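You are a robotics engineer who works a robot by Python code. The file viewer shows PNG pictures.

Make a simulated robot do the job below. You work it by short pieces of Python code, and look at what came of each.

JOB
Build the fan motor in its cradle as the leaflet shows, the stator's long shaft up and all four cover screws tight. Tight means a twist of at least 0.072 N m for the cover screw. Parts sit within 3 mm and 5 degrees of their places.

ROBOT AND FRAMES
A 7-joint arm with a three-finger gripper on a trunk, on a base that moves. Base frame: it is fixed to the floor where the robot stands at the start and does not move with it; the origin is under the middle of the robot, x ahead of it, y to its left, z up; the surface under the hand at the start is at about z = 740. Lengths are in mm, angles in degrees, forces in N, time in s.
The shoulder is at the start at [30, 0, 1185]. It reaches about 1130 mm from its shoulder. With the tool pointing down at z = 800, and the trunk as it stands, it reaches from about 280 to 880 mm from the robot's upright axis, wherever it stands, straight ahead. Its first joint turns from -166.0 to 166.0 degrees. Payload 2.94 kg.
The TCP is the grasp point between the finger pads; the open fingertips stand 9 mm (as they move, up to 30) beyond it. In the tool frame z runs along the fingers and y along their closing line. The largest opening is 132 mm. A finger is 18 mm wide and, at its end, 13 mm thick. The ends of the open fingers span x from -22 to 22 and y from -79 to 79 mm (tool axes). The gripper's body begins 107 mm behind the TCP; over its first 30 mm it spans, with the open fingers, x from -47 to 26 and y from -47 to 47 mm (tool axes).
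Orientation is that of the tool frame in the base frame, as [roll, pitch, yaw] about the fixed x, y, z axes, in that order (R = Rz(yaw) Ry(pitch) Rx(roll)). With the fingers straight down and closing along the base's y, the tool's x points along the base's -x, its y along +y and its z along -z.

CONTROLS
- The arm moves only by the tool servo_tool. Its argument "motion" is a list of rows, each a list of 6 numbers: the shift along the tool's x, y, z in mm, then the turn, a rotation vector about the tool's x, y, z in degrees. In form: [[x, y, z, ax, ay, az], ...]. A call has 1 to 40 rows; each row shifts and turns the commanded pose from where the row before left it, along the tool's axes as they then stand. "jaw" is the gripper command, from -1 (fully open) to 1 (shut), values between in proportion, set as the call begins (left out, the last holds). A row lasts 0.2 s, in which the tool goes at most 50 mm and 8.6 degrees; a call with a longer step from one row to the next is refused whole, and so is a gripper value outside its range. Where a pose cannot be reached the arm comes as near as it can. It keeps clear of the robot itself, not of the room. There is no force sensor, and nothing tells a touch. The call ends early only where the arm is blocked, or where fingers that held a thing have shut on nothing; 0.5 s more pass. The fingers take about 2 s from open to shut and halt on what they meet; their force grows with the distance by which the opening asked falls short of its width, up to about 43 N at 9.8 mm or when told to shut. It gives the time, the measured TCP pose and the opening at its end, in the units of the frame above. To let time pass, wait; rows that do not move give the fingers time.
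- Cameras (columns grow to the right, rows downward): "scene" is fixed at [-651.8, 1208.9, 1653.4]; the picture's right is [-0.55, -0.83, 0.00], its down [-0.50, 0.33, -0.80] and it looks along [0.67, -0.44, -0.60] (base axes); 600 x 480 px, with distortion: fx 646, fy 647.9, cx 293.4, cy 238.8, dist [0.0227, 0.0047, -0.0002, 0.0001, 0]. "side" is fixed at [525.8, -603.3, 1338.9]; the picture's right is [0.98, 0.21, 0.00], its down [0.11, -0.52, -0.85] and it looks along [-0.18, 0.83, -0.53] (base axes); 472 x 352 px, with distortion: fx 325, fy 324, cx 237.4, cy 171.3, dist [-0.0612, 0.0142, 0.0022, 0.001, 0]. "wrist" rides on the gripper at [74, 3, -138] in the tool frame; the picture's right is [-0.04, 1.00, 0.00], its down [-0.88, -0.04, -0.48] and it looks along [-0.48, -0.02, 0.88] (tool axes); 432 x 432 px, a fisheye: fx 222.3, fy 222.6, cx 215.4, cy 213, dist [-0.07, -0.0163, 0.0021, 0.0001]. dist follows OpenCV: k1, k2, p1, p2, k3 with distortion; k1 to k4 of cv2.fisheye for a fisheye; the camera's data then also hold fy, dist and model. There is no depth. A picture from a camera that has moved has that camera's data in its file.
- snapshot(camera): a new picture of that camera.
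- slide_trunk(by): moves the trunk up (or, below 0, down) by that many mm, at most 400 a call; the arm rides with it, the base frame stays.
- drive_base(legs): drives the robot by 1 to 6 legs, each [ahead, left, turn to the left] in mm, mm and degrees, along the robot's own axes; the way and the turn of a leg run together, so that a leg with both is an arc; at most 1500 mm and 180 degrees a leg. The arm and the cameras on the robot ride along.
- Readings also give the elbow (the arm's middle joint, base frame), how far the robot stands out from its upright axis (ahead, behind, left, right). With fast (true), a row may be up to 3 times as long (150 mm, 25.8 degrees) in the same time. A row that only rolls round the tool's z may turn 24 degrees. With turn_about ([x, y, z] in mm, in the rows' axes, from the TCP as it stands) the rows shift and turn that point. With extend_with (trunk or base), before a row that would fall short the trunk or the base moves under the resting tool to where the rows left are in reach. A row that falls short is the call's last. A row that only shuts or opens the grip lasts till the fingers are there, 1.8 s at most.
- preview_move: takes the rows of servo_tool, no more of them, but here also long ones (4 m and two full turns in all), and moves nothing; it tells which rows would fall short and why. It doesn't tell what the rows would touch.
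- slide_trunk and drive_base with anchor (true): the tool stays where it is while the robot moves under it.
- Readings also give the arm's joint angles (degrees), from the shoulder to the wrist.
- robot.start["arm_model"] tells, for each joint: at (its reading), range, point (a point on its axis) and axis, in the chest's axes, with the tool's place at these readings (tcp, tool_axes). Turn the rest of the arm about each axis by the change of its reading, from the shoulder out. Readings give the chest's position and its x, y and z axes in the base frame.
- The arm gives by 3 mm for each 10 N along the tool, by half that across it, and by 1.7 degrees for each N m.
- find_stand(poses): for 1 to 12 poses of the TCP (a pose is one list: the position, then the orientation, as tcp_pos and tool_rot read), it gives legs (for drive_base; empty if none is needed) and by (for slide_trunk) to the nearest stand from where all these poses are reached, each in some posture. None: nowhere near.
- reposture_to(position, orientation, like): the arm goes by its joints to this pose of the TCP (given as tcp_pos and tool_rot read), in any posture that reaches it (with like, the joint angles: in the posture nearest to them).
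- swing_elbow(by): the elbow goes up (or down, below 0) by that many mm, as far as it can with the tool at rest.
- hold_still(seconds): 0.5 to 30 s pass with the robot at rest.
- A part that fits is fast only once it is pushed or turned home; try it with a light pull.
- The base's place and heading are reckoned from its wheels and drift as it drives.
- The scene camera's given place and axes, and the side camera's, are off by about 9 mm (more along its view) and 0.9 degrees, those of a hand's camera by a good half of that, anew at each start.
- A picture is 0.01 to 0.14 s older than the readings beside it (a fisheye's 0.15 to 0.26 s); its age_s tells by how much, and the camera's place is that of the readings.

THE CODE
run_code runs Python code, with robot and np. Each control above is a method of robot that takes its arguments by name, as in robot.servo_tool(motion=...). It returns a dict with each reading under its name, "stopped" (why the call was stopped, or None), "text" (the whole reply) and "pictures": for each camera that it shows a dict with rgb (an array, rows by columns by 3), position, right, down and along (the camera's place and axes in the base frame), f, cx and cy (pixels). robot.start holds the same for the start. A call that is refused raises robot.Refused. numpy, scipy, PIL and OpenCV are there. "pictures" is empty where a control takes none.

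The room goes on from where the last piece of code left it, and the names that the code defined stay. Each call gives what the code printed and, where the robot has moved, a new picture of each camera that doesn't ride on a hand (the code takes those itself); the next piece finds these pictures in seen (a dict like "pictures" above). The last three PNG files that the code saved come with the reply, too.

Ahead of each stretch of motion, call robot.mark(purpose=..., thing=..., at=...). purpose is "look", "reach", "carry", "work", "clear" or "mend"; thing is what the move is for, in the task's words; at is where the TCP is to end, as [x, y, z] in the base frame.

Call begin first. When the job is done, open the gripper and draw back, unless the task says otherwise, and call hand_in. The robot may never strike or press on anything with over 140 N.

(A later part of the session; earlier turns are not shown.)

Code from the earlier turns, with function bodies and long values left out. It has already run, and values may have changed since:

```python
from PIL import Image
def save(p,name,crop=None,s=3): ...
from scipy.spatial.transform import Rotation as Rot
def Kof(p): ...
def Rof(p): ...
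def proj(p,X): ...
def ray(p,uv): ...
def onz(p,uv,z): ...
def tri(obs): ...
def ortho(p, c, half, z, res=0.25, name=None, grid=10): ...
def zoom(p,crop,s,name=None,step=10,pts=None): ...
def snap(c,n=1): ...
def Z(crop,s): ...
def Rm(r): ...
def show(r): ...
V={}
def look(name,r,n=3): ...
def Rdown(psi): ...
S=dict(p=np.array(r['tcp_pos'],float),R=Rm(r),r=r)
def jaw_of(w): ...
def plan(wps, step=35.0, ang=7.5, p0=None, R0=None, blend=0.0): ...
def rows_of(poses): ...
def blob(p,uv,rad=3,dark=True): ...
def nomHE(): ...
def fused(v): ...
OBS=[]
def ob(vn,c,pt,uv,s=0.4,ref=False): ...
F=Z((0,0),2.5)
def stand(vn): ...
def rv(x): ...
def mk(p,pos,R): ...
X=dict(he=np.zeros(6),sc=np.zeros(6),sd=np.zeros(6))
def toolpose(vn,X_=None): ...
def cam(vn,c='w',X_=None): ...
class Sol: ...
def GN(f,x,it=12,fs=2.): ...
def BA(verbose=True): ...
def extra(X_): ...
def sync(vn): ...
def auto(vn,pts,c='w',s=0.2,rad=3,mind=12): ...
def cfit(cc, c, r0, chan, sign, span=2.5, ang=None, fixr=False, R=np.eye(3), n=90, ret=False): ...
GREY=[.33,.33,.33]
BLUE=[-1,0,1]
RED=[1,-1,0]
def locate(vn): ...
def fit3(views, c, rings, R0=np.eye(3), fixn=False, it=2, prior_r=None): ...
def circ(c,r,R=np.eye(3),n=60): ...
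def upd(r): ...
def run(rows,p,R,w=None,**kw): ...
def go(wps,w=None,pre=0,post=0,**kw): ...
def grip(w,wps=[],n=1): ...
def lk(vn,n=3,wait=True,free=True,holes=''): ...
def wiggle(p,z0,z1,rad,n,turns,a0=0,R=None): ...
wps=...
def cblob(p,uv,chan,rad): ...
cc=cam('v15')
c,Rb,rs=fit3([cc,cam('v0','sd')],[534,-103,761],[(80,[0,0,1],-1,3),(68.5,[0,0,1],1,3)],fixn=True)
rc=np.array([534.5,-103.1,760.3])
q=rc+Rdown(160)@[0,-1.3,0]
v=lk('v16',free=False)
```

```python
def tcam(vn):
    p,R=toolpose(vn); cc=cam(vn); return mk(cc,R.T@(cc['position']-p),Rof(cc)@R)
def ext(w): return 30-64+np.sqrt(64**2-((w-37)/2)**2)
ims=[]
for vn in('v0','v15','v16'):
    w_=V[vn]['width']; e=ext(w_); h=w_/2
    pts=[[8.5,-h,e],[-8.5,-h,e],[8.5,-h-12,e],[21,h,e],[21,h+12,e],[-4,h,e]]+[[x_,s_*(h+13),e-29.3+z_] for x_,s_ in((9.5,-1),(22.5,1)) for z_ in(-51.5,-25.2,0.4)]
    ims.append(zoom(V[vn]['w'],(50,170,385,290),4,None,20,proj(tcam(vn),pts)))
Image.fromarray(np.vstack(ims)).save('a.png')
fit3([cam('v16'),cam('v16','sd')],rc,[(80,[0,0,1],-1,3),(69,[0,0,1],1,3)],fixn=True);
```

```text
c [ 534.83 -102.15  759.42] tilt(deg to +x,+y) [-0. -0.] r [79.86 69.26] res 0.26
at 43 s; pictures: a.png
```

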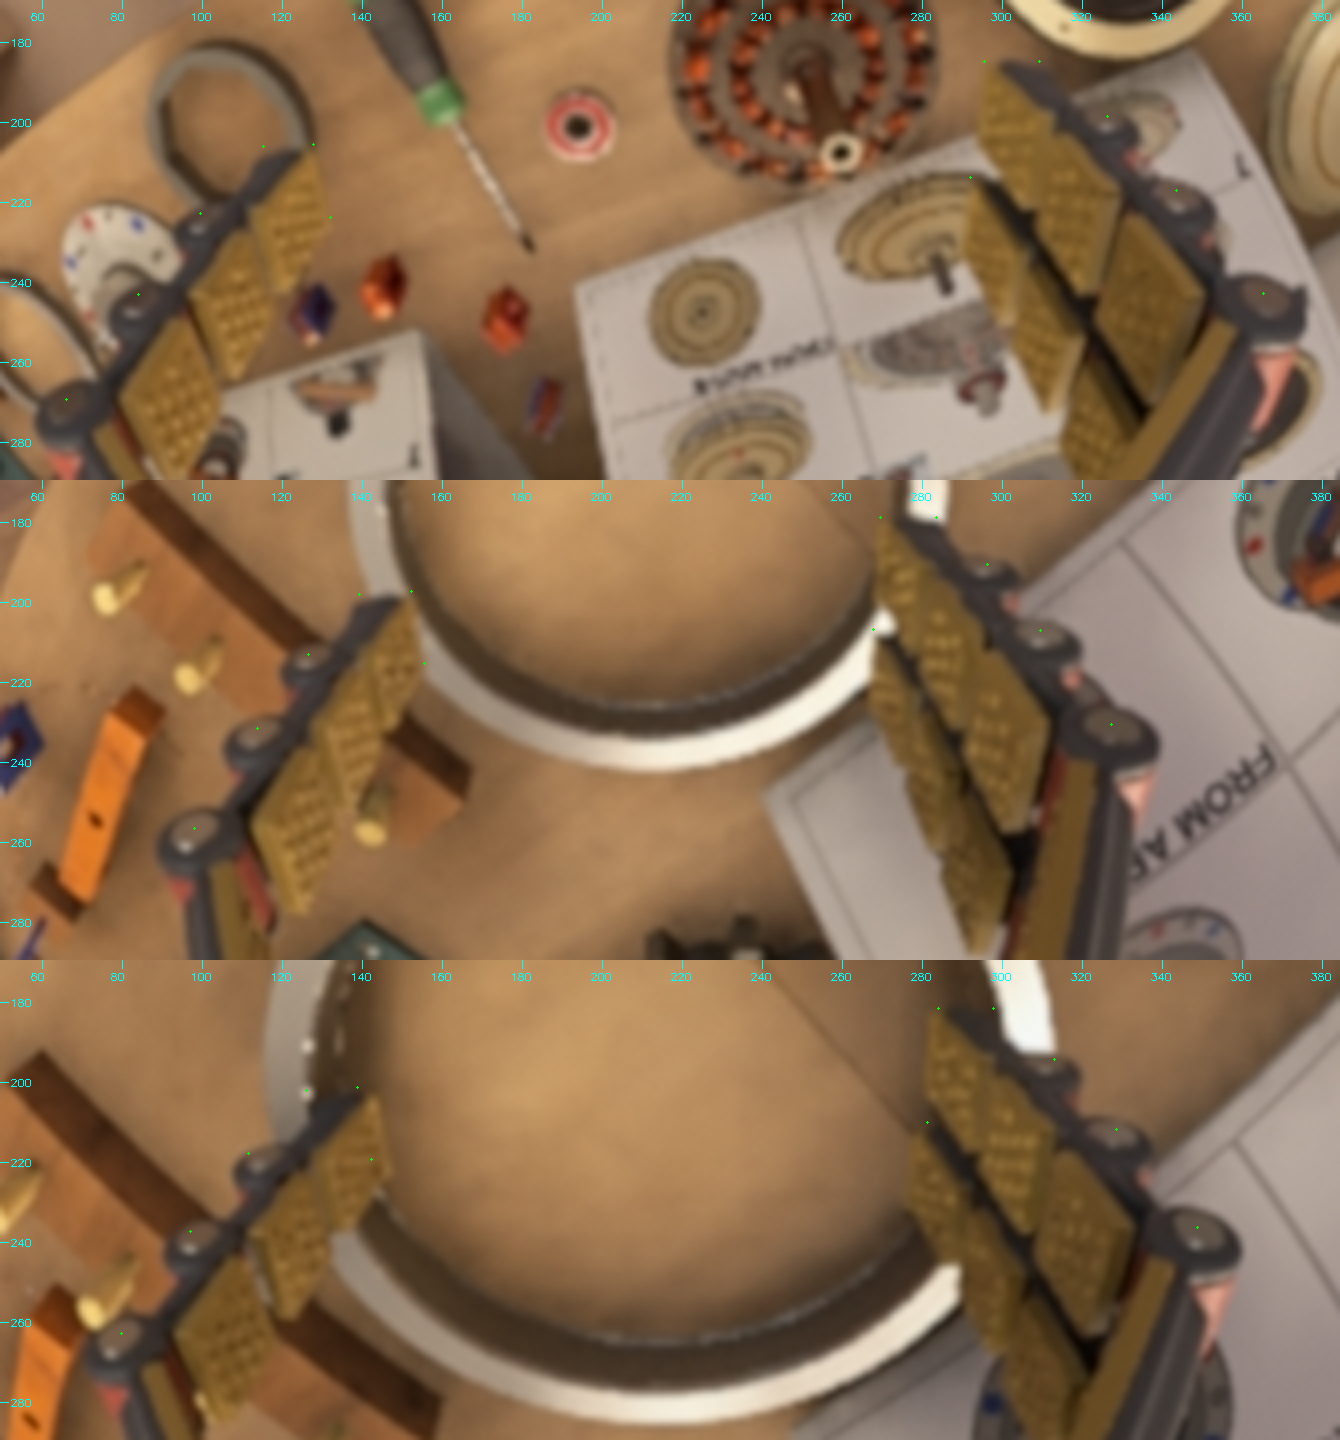

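```python
rc=np.array([534.8,-102.3,759.5]); R=Rdown(140); q=rc+R@[0,-73,0]
robot.mark(purpose='reach',thing='rotor ring',at=[q[0],q[1],775])
sync('v16'); p=S['p']
r=go([(p+[0,0,16],None,16),(p+[-2,-2,36],None,20),([q[0]*.5+p[0]*.5,q[1]*.5+p[1]*.5,806],Rdown(150),18),([q[0],q[1],803],R,14),([q[0],q[1],796],R,4)],w=30)
v=lk('v17')
c,Rb,rs=fit3([cam('v17'),cam('v17','sd')],rc,[(80,[0,0,1],-1,3),(69,[0,0,1],1,3)],fixn=True)
q=c+R@[0,-73,0]; print(q)
r=go([([q[0],q[1],775],R,8)])
v=lk('v18')
c,Rb,rs=fit3([cam('v18')],c,[(80,[0,0,1],-1,3),(69,[0,0,1],1,3)],prior_r=[79.8,69.2])
print(S['R'].T@(c-S['p']))
save(v['w'],'w.png',s=2.5)
zoom(v['sd'],(225,220,335,330),8,'b.png');
```

```text
t 45.2 pos [488.0, -157.5, 794.4] rot [179.7, 0.1, 139.6] w 29.8 q [37.9, 52.1, 23.5, 60.6, 0.5, 43.3, 2.2] stopped None
 rows 10 err [ 0.12  0.72 -1.6 ] rot err [ 0.16 -0.27 -0.4 ]
t 45.7 pos [488.3, -157.3, 794.5] rot [179.7, 0.1, 139.7] w 29.8 q [37.9, 52.1, 23.5, 60.6, 0.5, 43.3, 2.2] stopped None
v17 pose [ 487.59 -157.98  794.35] [179.66   0.06 139.7 ] minus cmd [-0.29  0.24 -1.65]
c [ 534.78 -102.22  760.3 ] tilt(deg to +x,+y) [-0. -0.] r [80.05 69.16] res 0.25
[ 487.86 -158.14  760.3 ]
t 46.8 pos [488.5, -157.0, 775.9] rot [-179.8, 0.0, 140.3] w 29.8 q [37.7, 54.0, 23.7, 59.5, -0.2, 42.5, 2.4] stopped None
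 rows 3 err [0.64 1.14 0.9 ] rot err [-0.15  0.13  0.3 ]
t 47.3 pos [488.4, -157.0, 775.8] rot [-179.8, 0.0, 140.3] w 29.8 q [37.7, 54.0, 23.7, 59.5, -0.2, 42.4, 2.5] stopped None
v18 pose [ 487.41 -157.47  775.33] [-179.84   -0.01  140.24] minus cmd [-0.45  0.67  0.33]
c [ 534.23 -102.11  760.59] tilt(deg to +x,+y) [-0.17 -0.46] r [79.8 69.2] res 0.14
[-0.58 72.54 14.54]
at 47 s; pictures: scene, side, w.png, b.png
```

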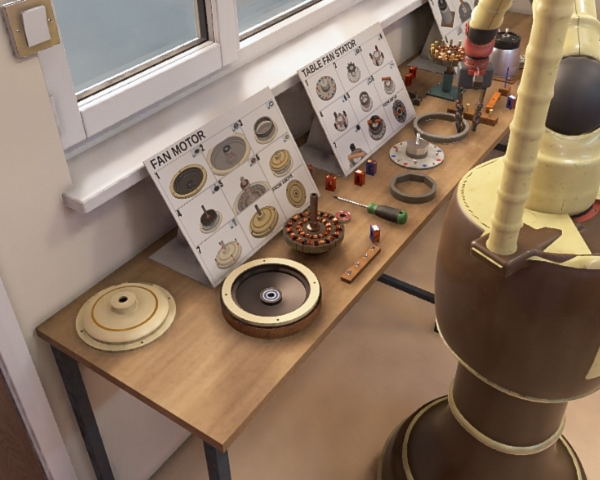

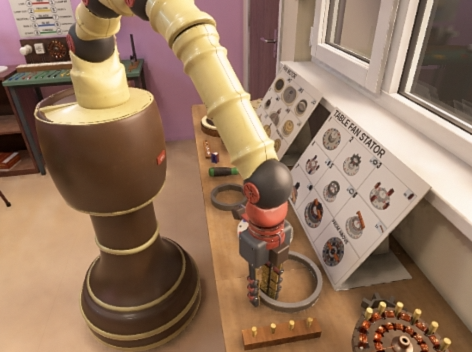

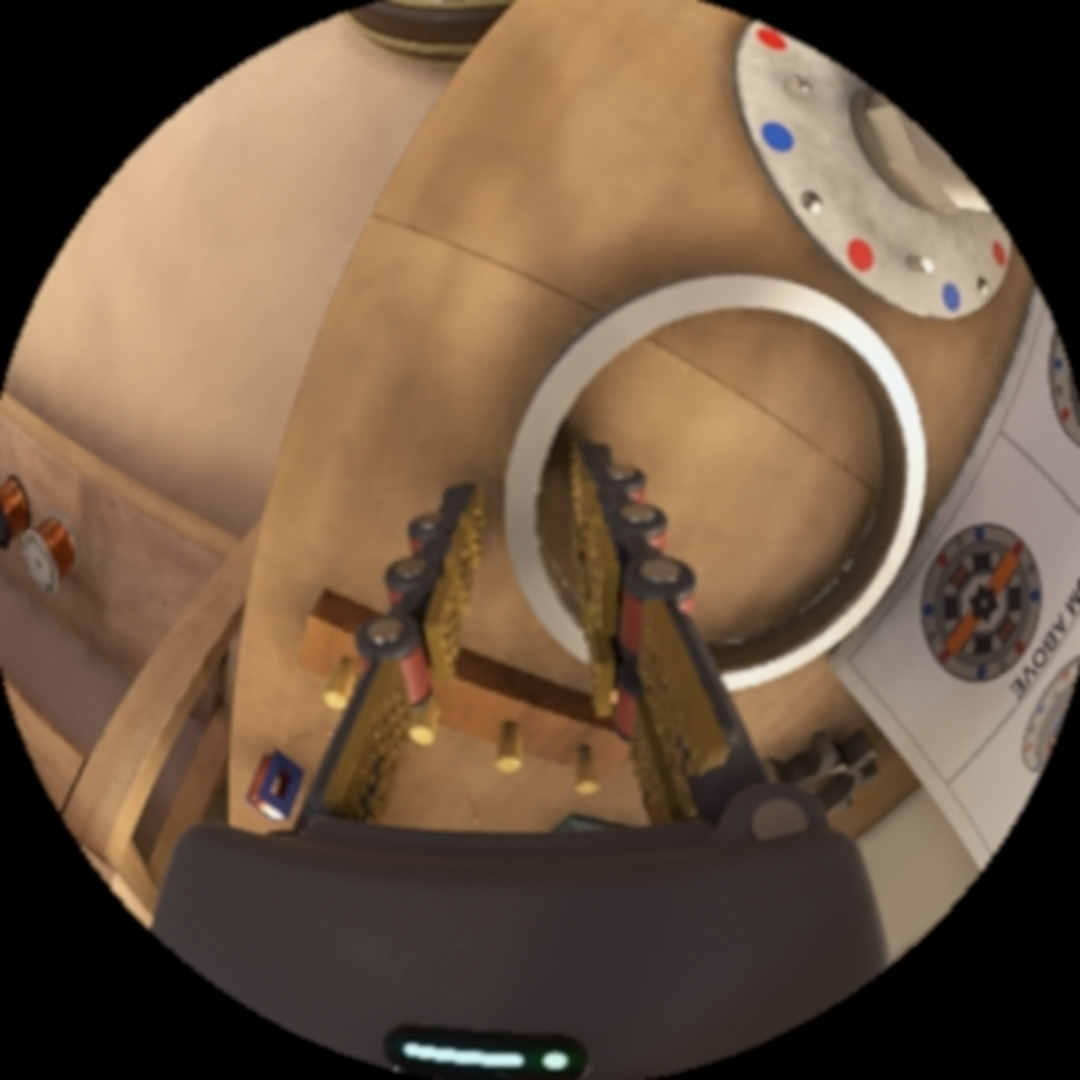

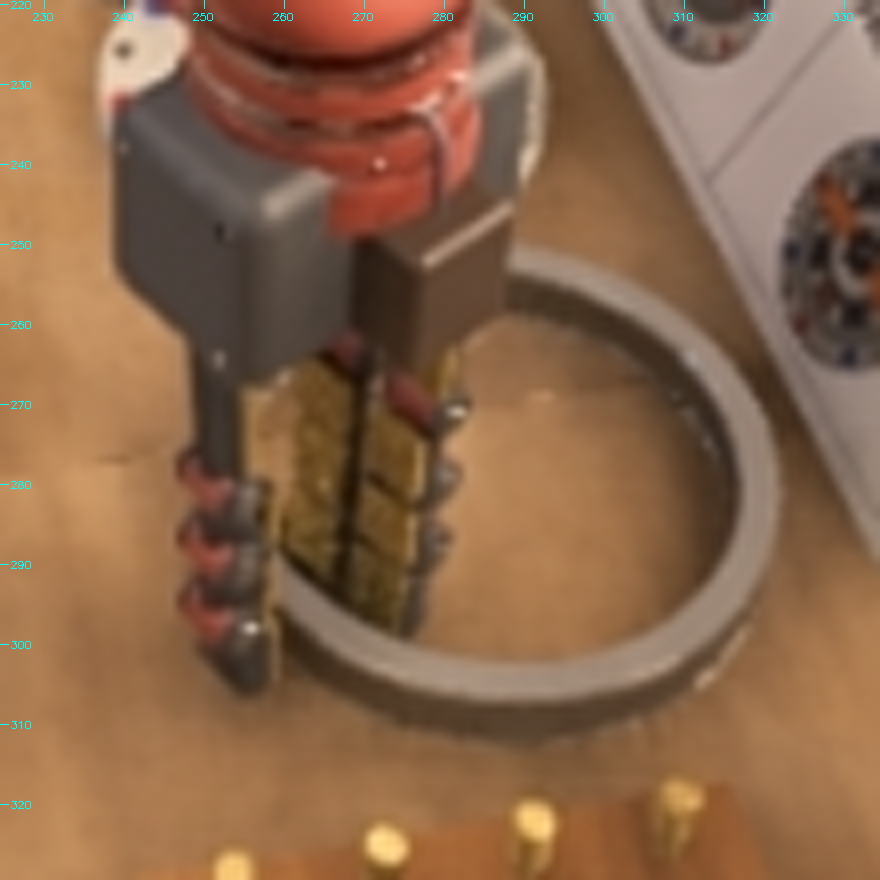

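```python
r=grip(0)
robot.mark(purpose='carry',thing='rotor ring',at=[156,647,806])
p=S['p']
r=go([(p+[0,0,5],None,5),(p+[0,0,30],None,12.5)])
v=lk('v19')
def ringfit(vn,ct,R0=np.eye(3)):
    p,R=toolpose(vn)
    c,Rb,rs=fit3([cam(vn)],p+R@ct,[(80,[0,0,1],-1,4.5),(69,[0,0,1],1,4.5)],prior_r=[79.8,69.2],R0=R0,it=3)
    print('in tool',R.T@(c-p),np.degrees(R.T@Rb[:,2])); return c,Rb
c,Rb=ringfit('v19',[0,72,18])
zoom(v['w'],(120,80,400,320),4,'a.png',20,proj(cam('v19'),np.vstack([circ(c,79.8,Rb),circ(c,69.2,Rb)])))
zoom(v['sc'],(400,70,490,150),10,'b.png');
```

```text
t 48.5 pos [488.3, -157.3, 775.6] rot [-179.8, -0.1, 140.3] w 13.8 q [37.7, 54.1, 23.6, 59.4, -0.2, 42.7, 2.3] stopped None
 rows 1 err [0.89 0.17 0.27] rot err [0.02 0.09 0.06]
t 49.6 pos [487.5, -156.6, 805.7] rot [-179.3, -0.1, 140.3] w 13.8 q [37.5, 51.1, 23.4, 61.1, -1.0, 44.2, 3.2] stopped None
 rows 3 err [0.09 0.87 0.37] rot err [-0.36  0.41  0.06]
t 50.1 pos [487.6, -156.3, 806.1] rot [-179.6, 0.2, 139.9] w 13.8 q [37.6, 50.8, 23.6, 61.4, -0.4, 43.7, 3.1] stopped None
v19 pose [ 488.   -156.98  805.76] [-179.64    0.18  139.89] minus cmd [0.59 0.49 0.43]
c [ 535.73 -101.96  788.61] tilt(deg to +x,+y) [0.93 1.45] r [79.8 69.2] res 0.19
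in tool [-1.01 72.93 16.7 ] [  0.04   1.35 -57.28]
at 50 s; pictures: scene, side, a.png, b.png
```

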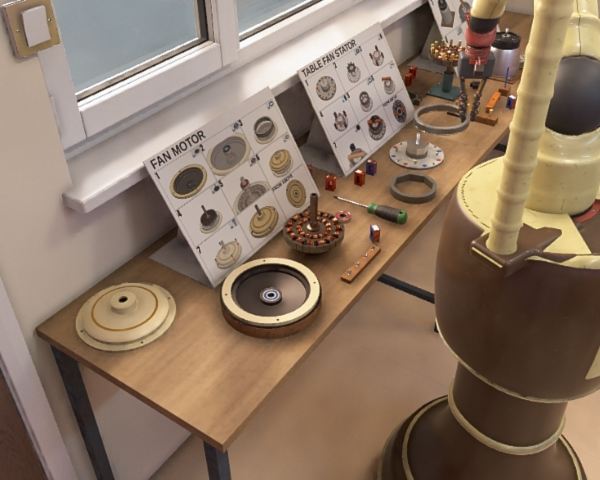

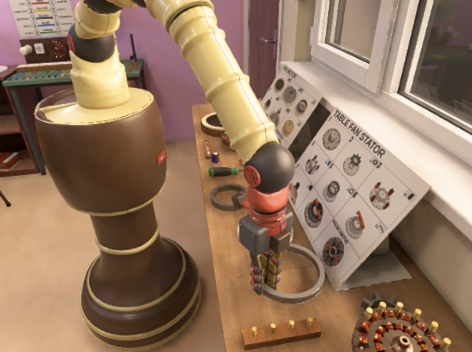

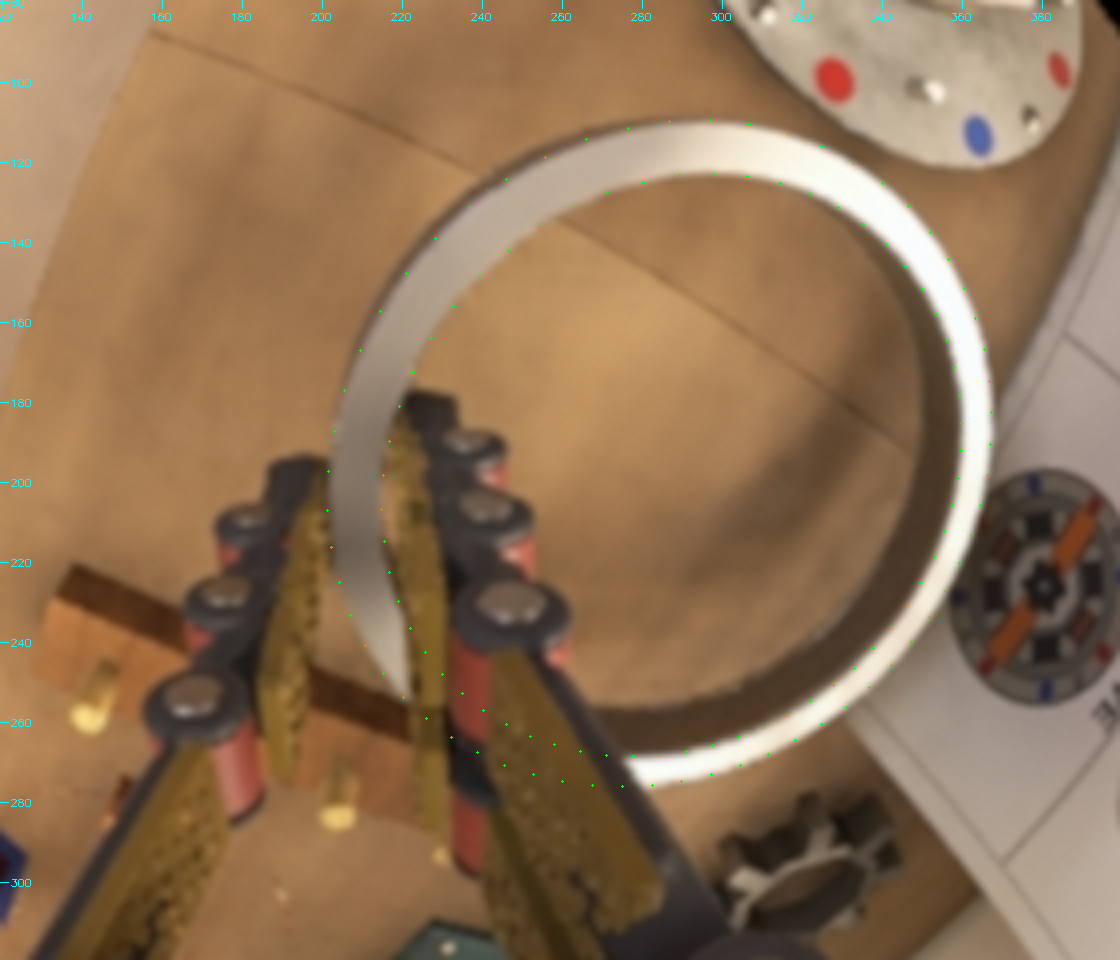

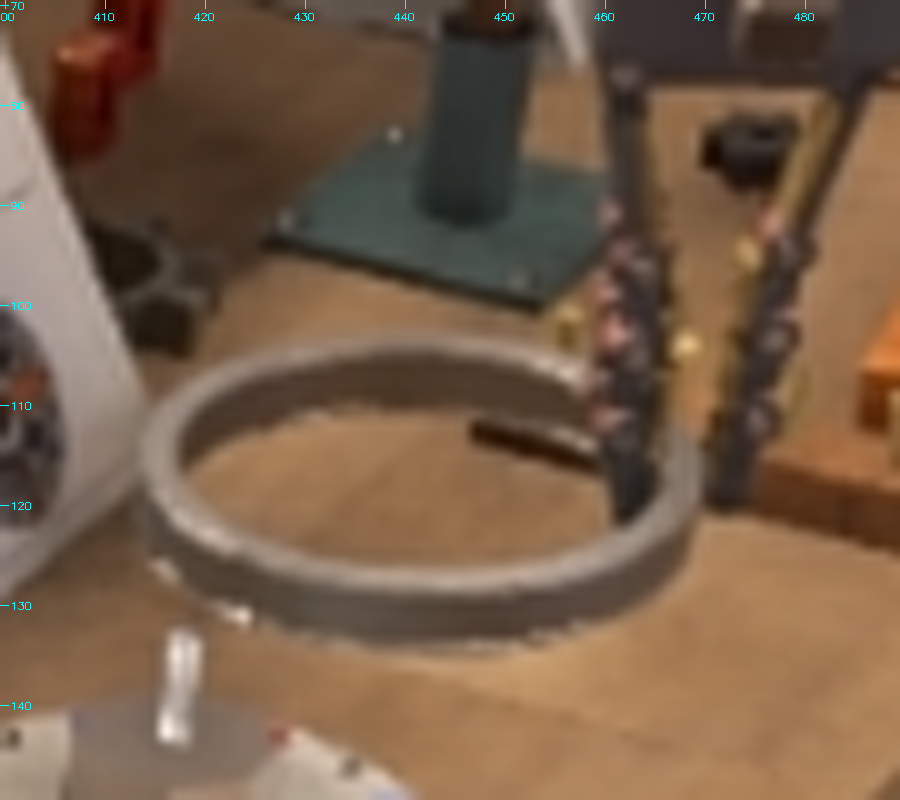

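```python
def level(n):
    a=np.cross(n,[0,0,1.]); s=np.linalg.norm(a); return Rot.from_rotvec(a/max(s,1e-12)*np.arctan2(s,n[2])).as_matrix()
hc=np.mean([X['p_h_'+k] for k in 'abcd'],0); print(hc)
p,R=S['p'],S['R']; ct=R.T@(c-p); Q=level(Rb[:,2])@R
cs=[([530,-100,815],26),([505,-70,880],38),([400,200,930],45),([280,520,935],45),([215,680,920],40),([hc[0],hc[1],860],32),([hc[0],hc[1],820],20),([hc[0],hc[1],803],9)]
r=go([(np.array(a)-Q@ct,Q,s) for a,s in cs],blend=2)
v=lk('v20',holes='bc')
c,Rb=ringfit('v20',ct)
zoom(v['w'],(120,60,420,330),4,'a.png',20,proj(cam('v20'),np.vstack([circ(c,79.8,Rb),circ(c,69.2,Rb),circ(hc,99.3)])))
zoom(v['sc'],(210,235,335,345),8,'b.png');
```

```text
[202.94 703.39 776.25]
t 56.7 pos [151.6, 648.2, 820.1] rot [178.5, -0.1, 140.0] w 13.8 q [-56.4, 16.9, 41.7, 106.6, -0.4, 13.0, 97.1] stopped None
 rows 30 err [-3.35  0.24  2.12] rot err [ 0.15 -0.05  0.11]
t 57.2 pos [151.9, 648.5, 820.1] rot [178.5, -0.1, 140.0] w 13.8 q [-56.4, 16.9, 41.6, 106.6, -0.4, 13.1, 97.0] stopped None
v20 h_b [199.45 222.48] [-1.45  2.52] 15.6
v20 h_c [265.62 101.8 ] [-0.52 -0.43] 47.6
v20 d [ 0.75  0.95 -3.65  0.03 -0.   -0.06] cost 67.9 pose [152.15 648.71 816.59]
v20 pose [152.15 648.71 816.59] [178.49  -0.14 139.94] minus cmd [-2.8   0.74 -1.39]
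c [200.31 704.26 801.07] tilt(deg to +x,+y) [ 0.1  -0.01] r [79.8 69.2] res 0.25
in tool [-1.14 73.07 17.45] [  0.06   1.57 -57.27]
at 57 s; pictures: scene, side, a.png, b.png
```

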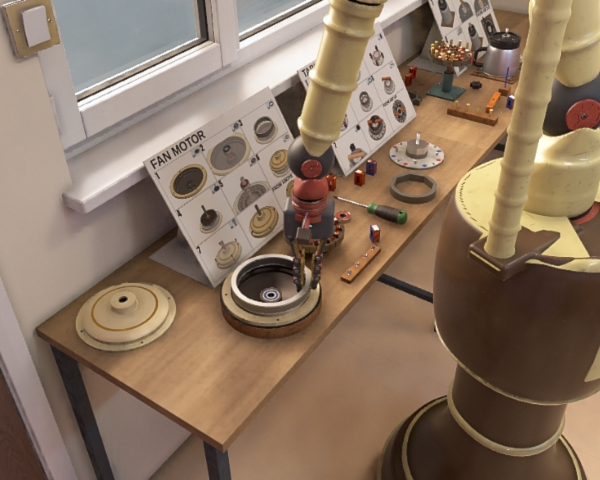

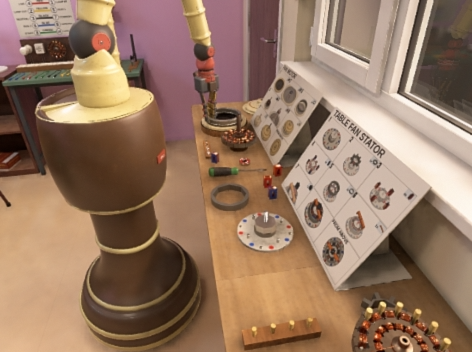

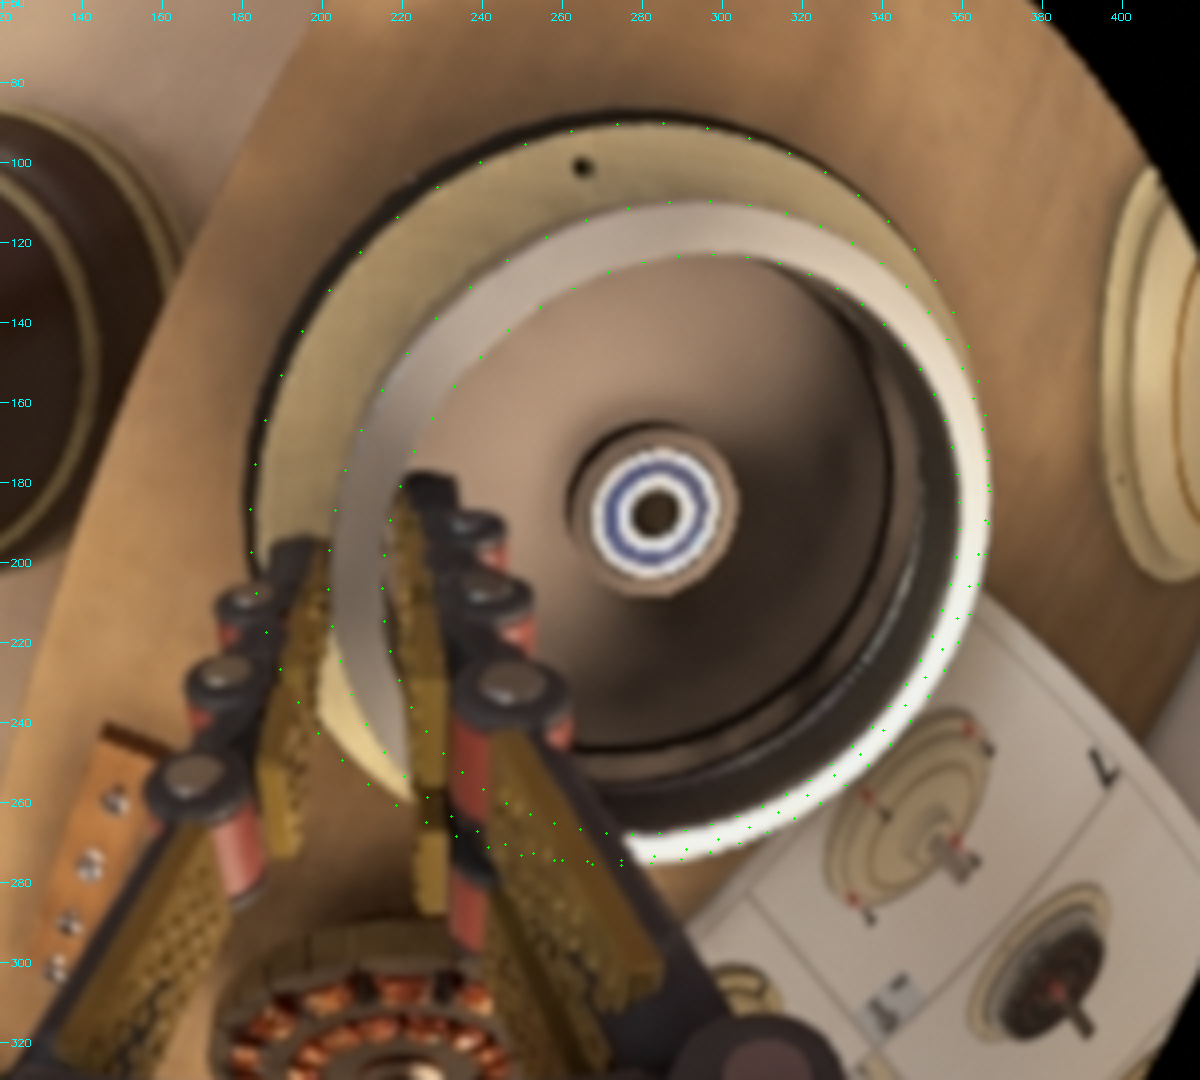

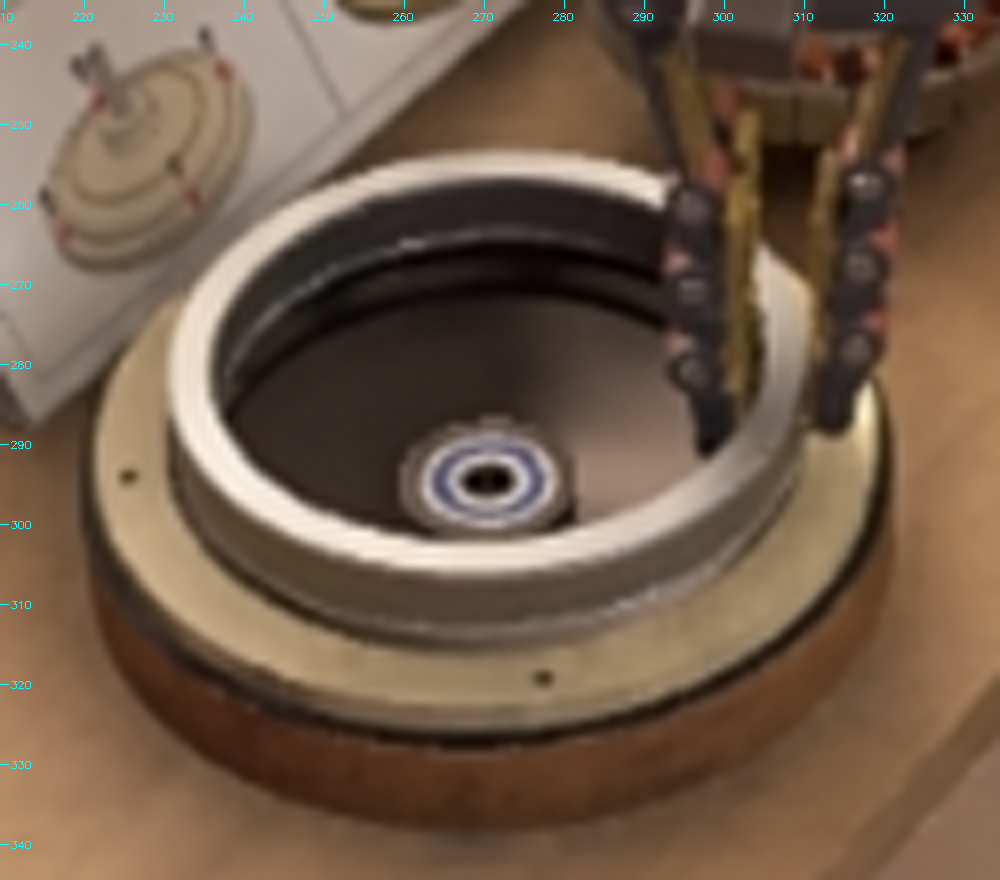

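```python
OBS[:]=[o for o in OBS if o[:3]!=('v20','w','h_b')]
for vn in('v13','v11','v8'): print(cfit(cam(vn),hc,99.3,GREY,-1))
for vn,c_ in(('v13','w'),('v20','w'),('v15','sc')):
    if vn=='v20': X['d_v20']=np.zeros(6)
    f=cfit(cam(vn,c_),[hc[0],hc[1],758.5],7.1,GREY,1); print(f); ob(vn,c_,'blue2',proj(cam(vn,c_),f[0])[0],0.2)
X['p_blue2']=tri([(cam(o[0],o[1]),o[3]) for o in OBS if o[2]=='blue2' and o[0]!='v20'])[0]; print(X['p_blue2'])
def locate(vn,circs=()):
    oo=[o for o in OBS if o[0]==vn and o[1]=='w' and 'p_'+o[2] in X and o[2][0]!='T']
    pts=np.array([X['p_'+o[2]] for o in oo]).reshape(-1,3); uv=np.array([o[3] for o in oo]).reshape(-1,2); sg=np.array([o[4] for o in oo]).reshape(-1,1)
    Es=[(np.array(q[0]),q[1],cfit(cam(vn),q[0],q[1],q[2],q[3],fixr=True,ret=True,ang=q[4] if len(q)>4 else None)[2]) for q in circs]
    def f(d):
        X_=dict(X); X_['d_'+vn]=d; cc=cam(vn,'w',X_)
        o=[((proj(cc,pts)-uv)/sg).ravel(),d/[.5,.5,.5,.08,.08,.08]]
        for c_,r_,e in Es: o.append((np.linalg.norm(onz(cc,e,c_[2])-c_,axis=1)-r_)/0.45)
        return np.concatenate(o)
    s=GN(f,np.zeros(6),fs=1.); X['d_'+vn]=s.x; print(vn,'d',s.x,'cost',round(s.cost,1),len(s.fun),'pose',toolpose(vn)[0])
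locate('v20',[(hc,99.1,GREY,-1,np.arange(85,215,4))]); sync('v20')
c,Rb=ringfit('v20',ct)
fit3([cam('v20'),cam('v20','sc')],c,[(80,GREY,-1,2.5),(69,GREY,1,2.5)])
fit3([cam('v20','sc')],c,[(80,GREY,-1,2.5),(69,GREY,1,2.5)],prior_r=[80.1,68.9]);
```

```text
(array([202.95, 703.45, 776.25]), np.float64(99.07), 0.09, 76)
(array([202.98, 703.45, 776.25]), np.float64(99.13), 0.09, 78)
(array([203.02, 703.4 , 776.25]), np.float64(99.09), 0.09, 77)
(array([202.56, 703.51, 758.5 ]), np.float64(6.93), 0.16, 90)
(array([202.61, 703.42, 758.5 ]), np.float64(6.72), 0.08, 90)
(array([202.97, 703.36, 758.5 ]), np.float64(6.75), 0.25, 90)
[202.36 703.66 759.1 ]
v20 d [ 0.6   0.12 -0.36  0.    0.01 -0.02] cost 8.1 42 pose [152.   647.88 819.88]
c [200.11 703.45 804.34] tilt(deg to +x,+y) [0.12 0.01] r [79.8 69.2] res 0.24
in tool [-1.14 73.06 17.43] [  0.05   1.58 -57.27]
c [200.1  703.36 804.01] tilt(deg to +x,+y) [0.12 0.17] r [79.95 69.39] res 0.34
c [195.45 705.68 808.35] tilt(deg to +x,+y) [0.46 0.31] r [80.1 68.9] res 0.42
at 57 s; pictures: none, as the robot has not moved
```

```python
p=S['p']+[2.85,0,0]; z=p[2]
r=go([([p[0],p[1],z-4],None),([p[0],p[1],z-8],None)]+wiggle(p,z-9.3,z-12,0.8,9,1.33,160)+[([p[0],p[1],z-12.6],None),([p[0],p[1],z-13.6],None)])
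v=lk('v21',holes='c',free=False)
f=cfit(cam('v21'),X['p_blue2'],7.1,GREY,1); ob('v21','w','blue2',proj(cam('v21'),f[0])[0],0.2); locate('v21',[(hc,99.1,GREY,-1,np.arange(85,215,4))])
c,Rb=ringfit('v21',ct)
zoom(v['w'],(120,60,420,330),4,'a.png',20)
zoom(v['sc'],(210,235,335,345),8,'b.png');
```

```text
t 60.4 pos [153.9, 647.0, 806.9] rot [178.5, -0.1, 140.1] w 13.8 q [-55.9, 18.4, 42.3, 105.6, -0.2, 11.7, 96.2] stopped None
 rows 13 err [-0.95 -0.88  0.62] rot err [-0.01 -0.03  0.12]
t 60.9 pos [154.0, 646.9, 807.0] rot [178.4, -0.2, 140.2] w 13.8 q [-55.8, 18.4, 42.3, 105.6, 0.3, 11.6, 95.6] stopped None
v21 h_c [268.26  98.51] [-1.01 -0.81] 63.9
v21 d [ 0.91  0.15  0.09  0.01 -0.   -0.02] cost 3.6 8 pose [155.37 647.1  806.96]
v21 pose [155.37 647.1  806.96] [178.39  -0.23 140.2 ] minus cmd [ 0.52 -0.78  0.68]
v21 d [ 0.85  0.18 -0.2   0.01  0.01 -0.04] cost 9.9 41 pose [155.31 647.13 806.66]
c [203.08 703.1  790.95] tilt(deg to +x,+y) [-0.12  0.15] r [79.8 69.2] res 0.28
in tool [-0.92 73.1  17.77] [  0.44   1.64 -57.27]
at 61 s; pictures: scene, side, a.png, b.png
```

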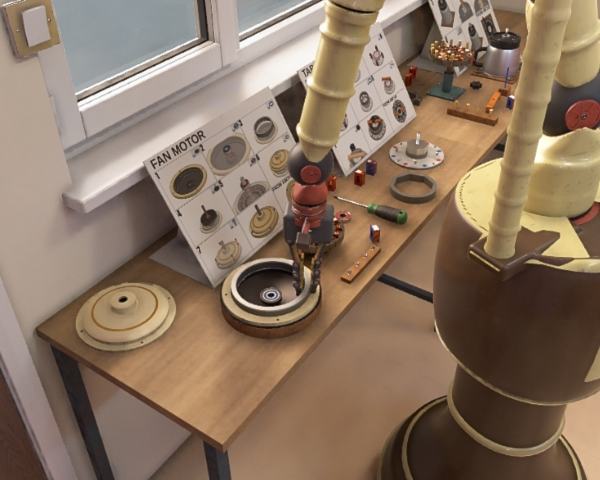

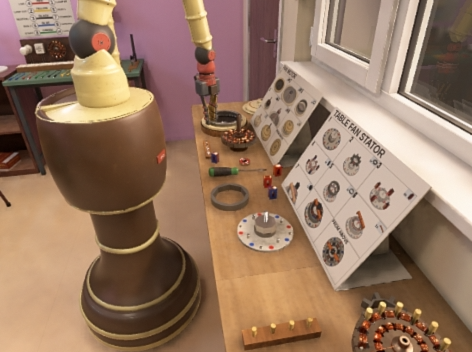

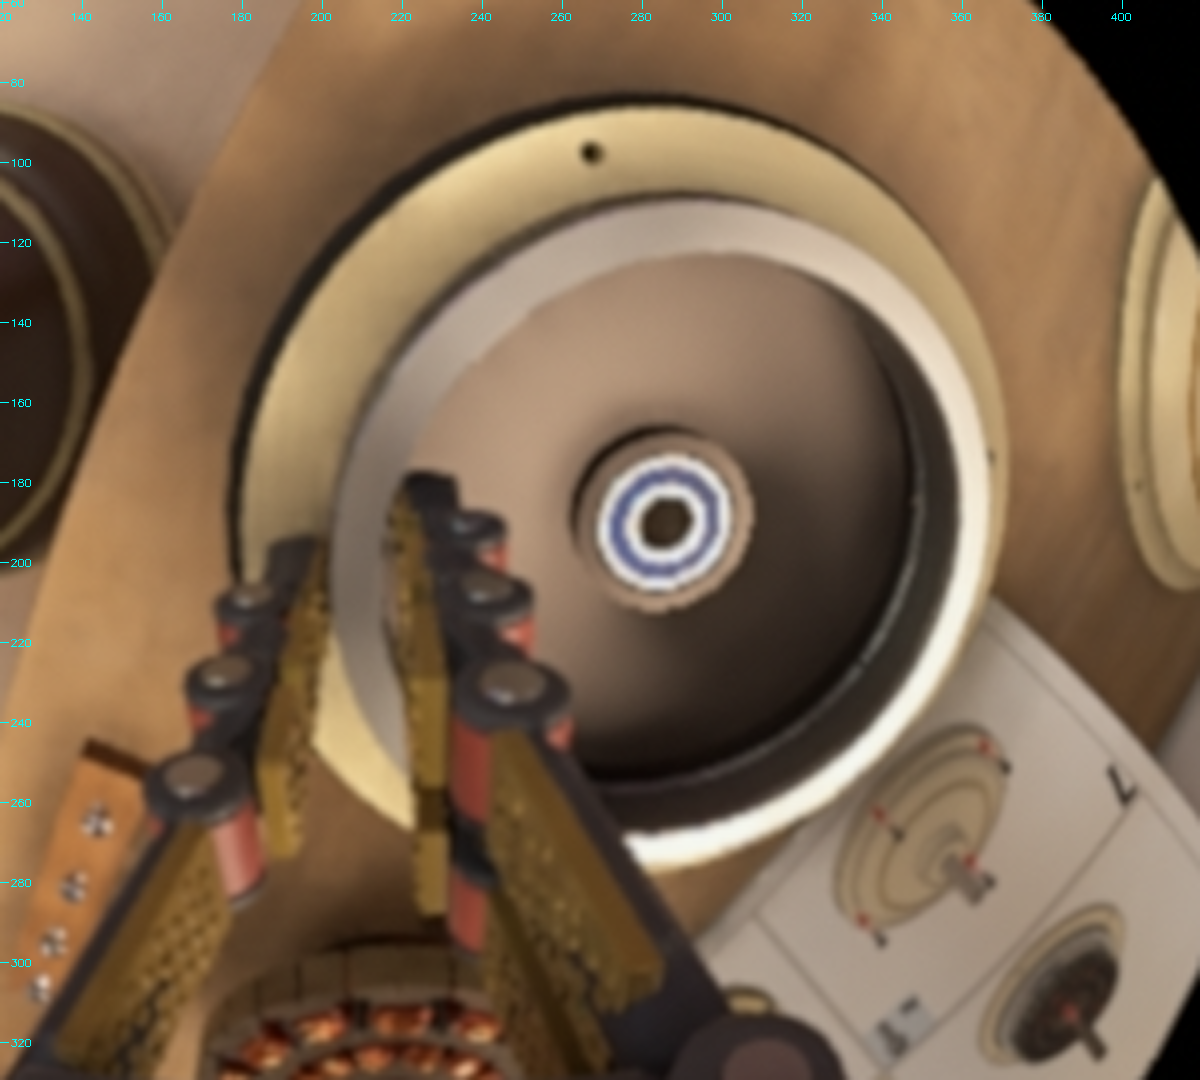

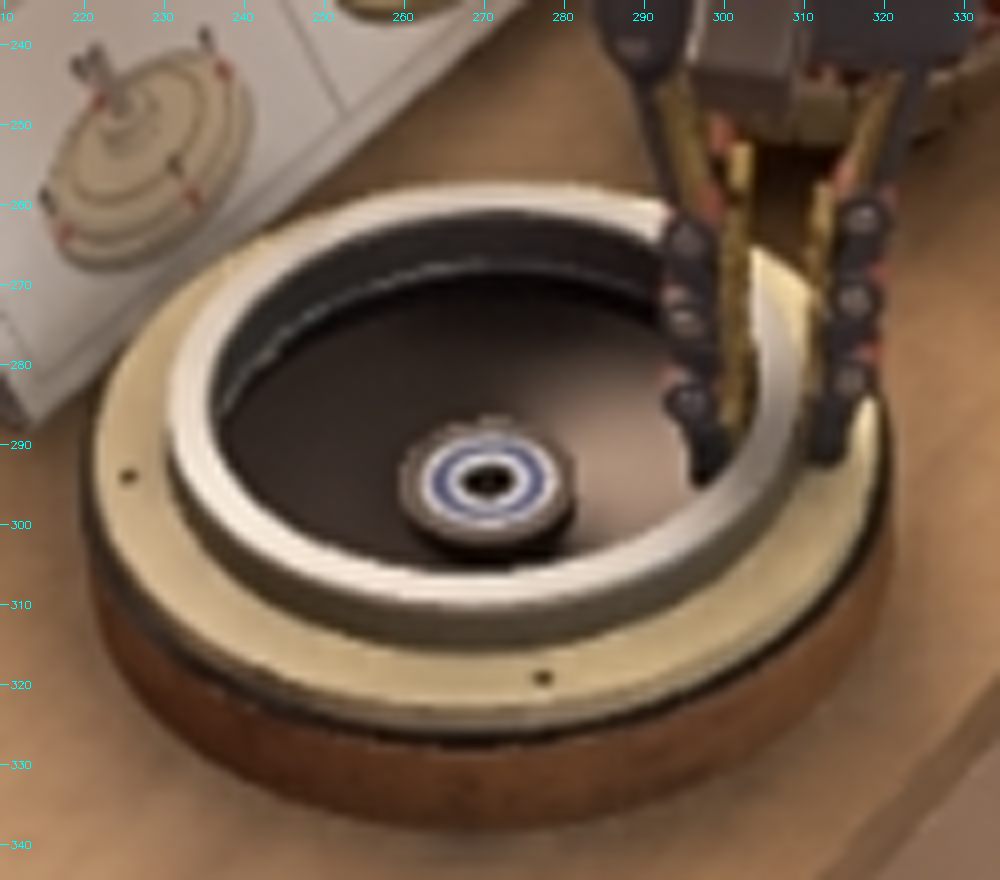

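```python
r=grip(24)
robot.mark(purpose='work',thing='rotor ring',at=[hc[0],hc[1],792])
p=S['p']
r=go([(p+[0,0,20],None,20),(p+[8,9,30],Rdown(140),20)])
r=go([([hc[0],hc[1],828],Rdown(160),14),([hc[0],hc[1],810],None,10)],w=132)
v=lk('v22',holes='c')
f=cfit(cam('v22'),X['p_blue2'],7.1,GREY,1); ob('v22','w','blue2',proj(cam('v22'),f[0])[0],0.2); locate('v22',[(hc,99.1,GREY,-1,np.arange(100,220,4))]); sync('v22')
c,Rb,_=fit3([cam('v22')],[hc[0],hc[1],785],[(80,[0,0,1],-1,4),(69,[0,0,1],1,4)],prior_r=[79.8,69.2],it=3)
fit3([cam('v22'),cam('v22','sc')],c,[(69,GREY,1,2.5)])
save(v['w'],'w.png',s=2.5)
zoom(v['sc'],(210,235,335,345),8,'b.png');
```

```text
t 61.7 pos [154.3, 645.4, 806.0] rot [178.5, -0.2, 140.2] w 23.8 q [-55.8, 18.6, 42.3, 105.5, 0.4, 11.9, 95.5] stopped None
 rows 1 err [-0.55 -2.48 -0.28] rot err [0.05 0.04 0.22]
t 62.8 pos [162.8, 653.9, 837.6] rot [179.9, -0.1, 140.3] w 23.8 q [-55.6, 16.8, 39.7, 105.4, 0.2, 17.8, 95.5] stopped None
 rows 2 err [-0.05 -2.98  1.32] rot err [0.14 0.01 0.3 ]
t 64.7 pos [202.1, 701.6, 809.9] rot [180.0, 0.3, 160.2] w 131.5 q [-55.0, 25.3, 37.7, 95.7, -0.8, 20.9, 75.9] stopped None
 rows 7 err [-0.84 -1.79 -0.1 ] rot err [-0.1  -0.28  0.2 ]
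t 65.2 pos [202.0, 701.7, 809.9] rot [180.0, 0.3, 160.2] w 131.5 q [-55.0, 25.3, 37.7, 95.7, -0.8, 20.9, 75.9] stopped None
v22 h_c [216.11  92.29] [0.38 0.22] 67.0
v22 d [-0.25 -0.17  0.01 -0.    0.    0.01] cost 0.4 8 pose [202.02 701.5  810.13]
v22 pose [202.02 701.5  810.13] [179.94   0.25 160.14] minus cmd [-0.92 -1.89  0.13]
v22 d [-0.16 -0.29 -0.38 -0.01  0.   -0.01] cost 5.6 40 pose [202.1  701.38 809.74]
c [203.52 703.7  785.98] tilt(deg to +x,+y) [-0.37  0.25] r [79.8 69.2] res 0.19
c [203.19 703.71 786.73] tilt(deg to +x,+y) [-0.24  0.06] r [69.09] res 0.22
at 65 s; pictures: scene, side, w.png, b.png
```

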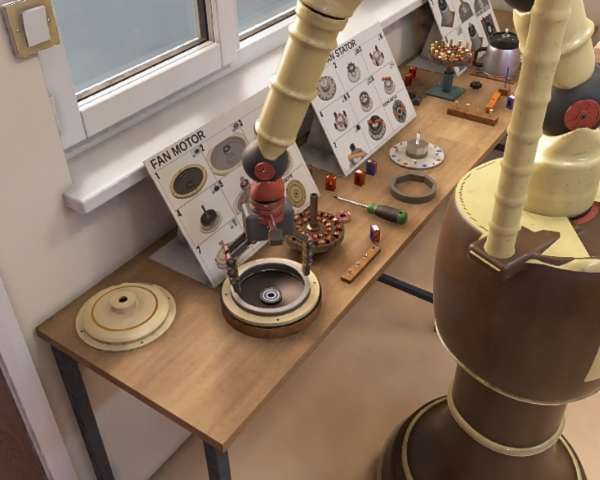

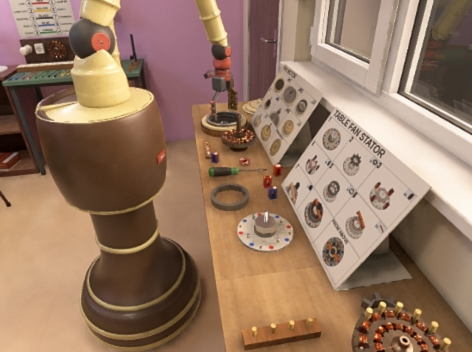

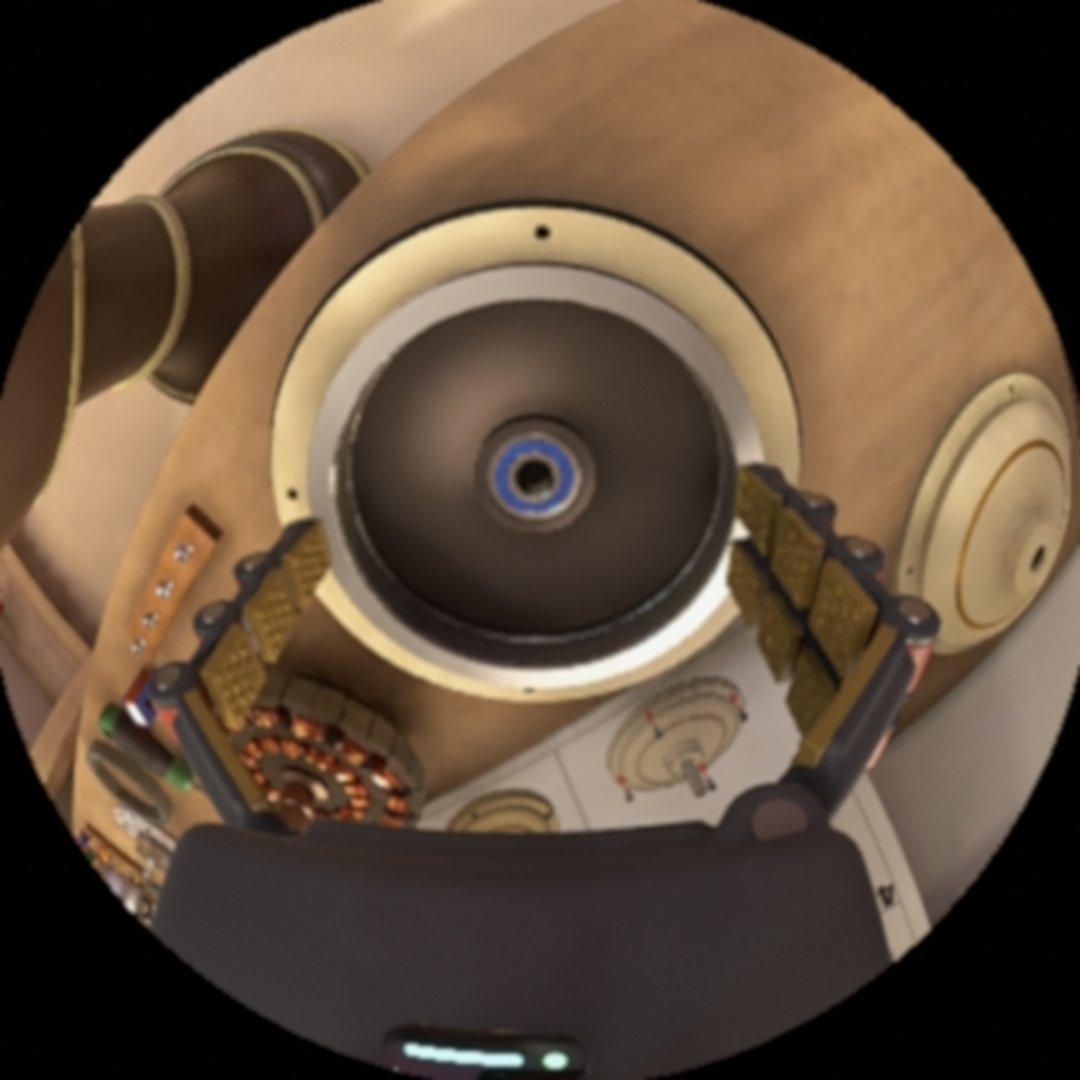

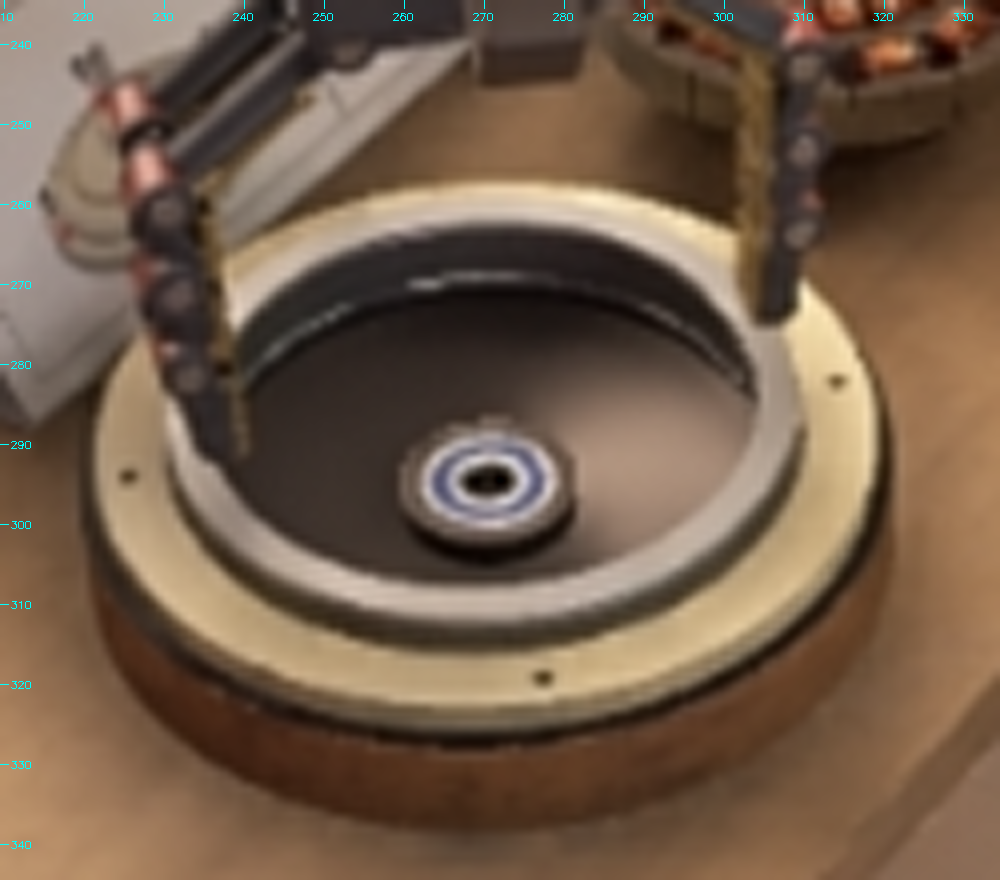

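```python
r=go([([hc[0],hc[1],799],Rdown(160),11),([hc[0],hc[1],789.5],None,3.2)])
v=lk('v23',wait=False,holes='c',free=False)
c,Rb,_=fit3([cam('v23'),cam('v23','sc')],c,[(69,GREY,1,2.5)])
sh=X['p_shaft']; print(sh)
robot.mark(purpose='reach',thing='stator',at=[sh[0],sh[1],865])
r=go([([hc[0],hc[1],810],None,20),([hc[0]+8,hc[1]-15,915],None,38),([sh[0]-15,sh[1]+25,935],None,40),([sh[0],sh[1],922],None,18)],w=44,pre=0,blend=2)
v=lk('v24',holes='c')
save(v['w'],'w.png',s=2.5)
zoom(v['sc'],(270,160,360,270),8,'b.png');
zoom(v['sd'],(205,95,270,160),12,'a.png');
```

```text
t 66.3 pos [203.2, 704.4, 797.6] rot [-179.9, 0.0, 160.1] w 132.0 q [-54.9, 27.5, 37.8, 93.8, 0.2, 20.7, 74.9] stopped None
 rows 4 err [0.26 1.01 8.1 ] rot err [-0.09  0.03  0.1 ]
v23 h_c [211.93  90.85] [0.29 0.61] 60.7
v23 d [-0.48 -0.    0.03  0.    0.    0.01] cost 1.0 8 pose [203.33 704.25 797.48]
v23 pose [203.33 704.25 797.48] [-179.97    0.    160.09] minus cmd [0.39 0.86 7.98]
c [203.66 703.31 786.39] tilt(deg to +x,+y) [-0.02 -0.02] r [69.59] res 0.2
[304.61 522.9  879.1 ]
t 67.7 pos [209.4, 694.3, 870.5] rot [180.0, -0.1, 160.1] w 74.8 q [-53.7, 19.1, 35.4, 98.9, 0.3, 26.4, 73.6] stopped stopped in row 4: the held thing left the tool; the commanded pose is now the measured one
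 rows 12 err [-95.21 171.4  -51.5 ] rot err [0.03 0.09 0.1 ]
t: 67.7
tcp_pos: [209.4, 694.3, 870.5]
tool_rot: [180.0, -0.1, 160.1]
gripper_width: 74.8
joint angles: [-53.7, 19.1, 35.4, 98.9, 0.3, 26.4, 73.6]
elbow: [76.8, 508.0, 1490.1]
joints allow a turn about the tool's z of: [90.0, -240.0]
trunk travel left (down, up): [-248.0, 292.0]
robot x, y, heading: [-117.1, 282.3, 0.2]
stands out: [394.0, 272.0, 475.0, 270.0]
chest position: [-115.1, 288.1, 1185.0]
chest axes: [[1.0, 0.0051, -0.0031], [-0.0051, 1.0, -0.0045], [0.0031, 0.0045, 1.0]]
stopped in row 4: the held thing left the tool; the commanded pose is now the measured one
Traceback (most recent call last):
  File "code39", line 7, in <module>
    r=go([([hc[0],hc[1],810],None,20),([hc[0]+8,hc[1]-15,915],None,38),([sh[0]-15,sh[1]+25,935],None,40),([sh[0],sh[1],922],None,18)],w=44,pre=0,blend=2)
  File "code22", line 12, in go
    rows,p,R=plan(wps,**kw); return run([[0]*6]*pre+rows+[[0]*6]*post,p,R,w)
                                    ~~~^^^^^^^^^^^^^^^^^^^^^^^^^^^^^^^^^^^^^
  File "code22", line 9, in run
    if r['stopped']: print(r['text']); raise RuntimeError('stopped')
                                       ^^^^^^^^^^^^^^^^^^^^^^^^^^^^^
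RuntimeError: stopped
at 68 s; pictures: scene, side
```

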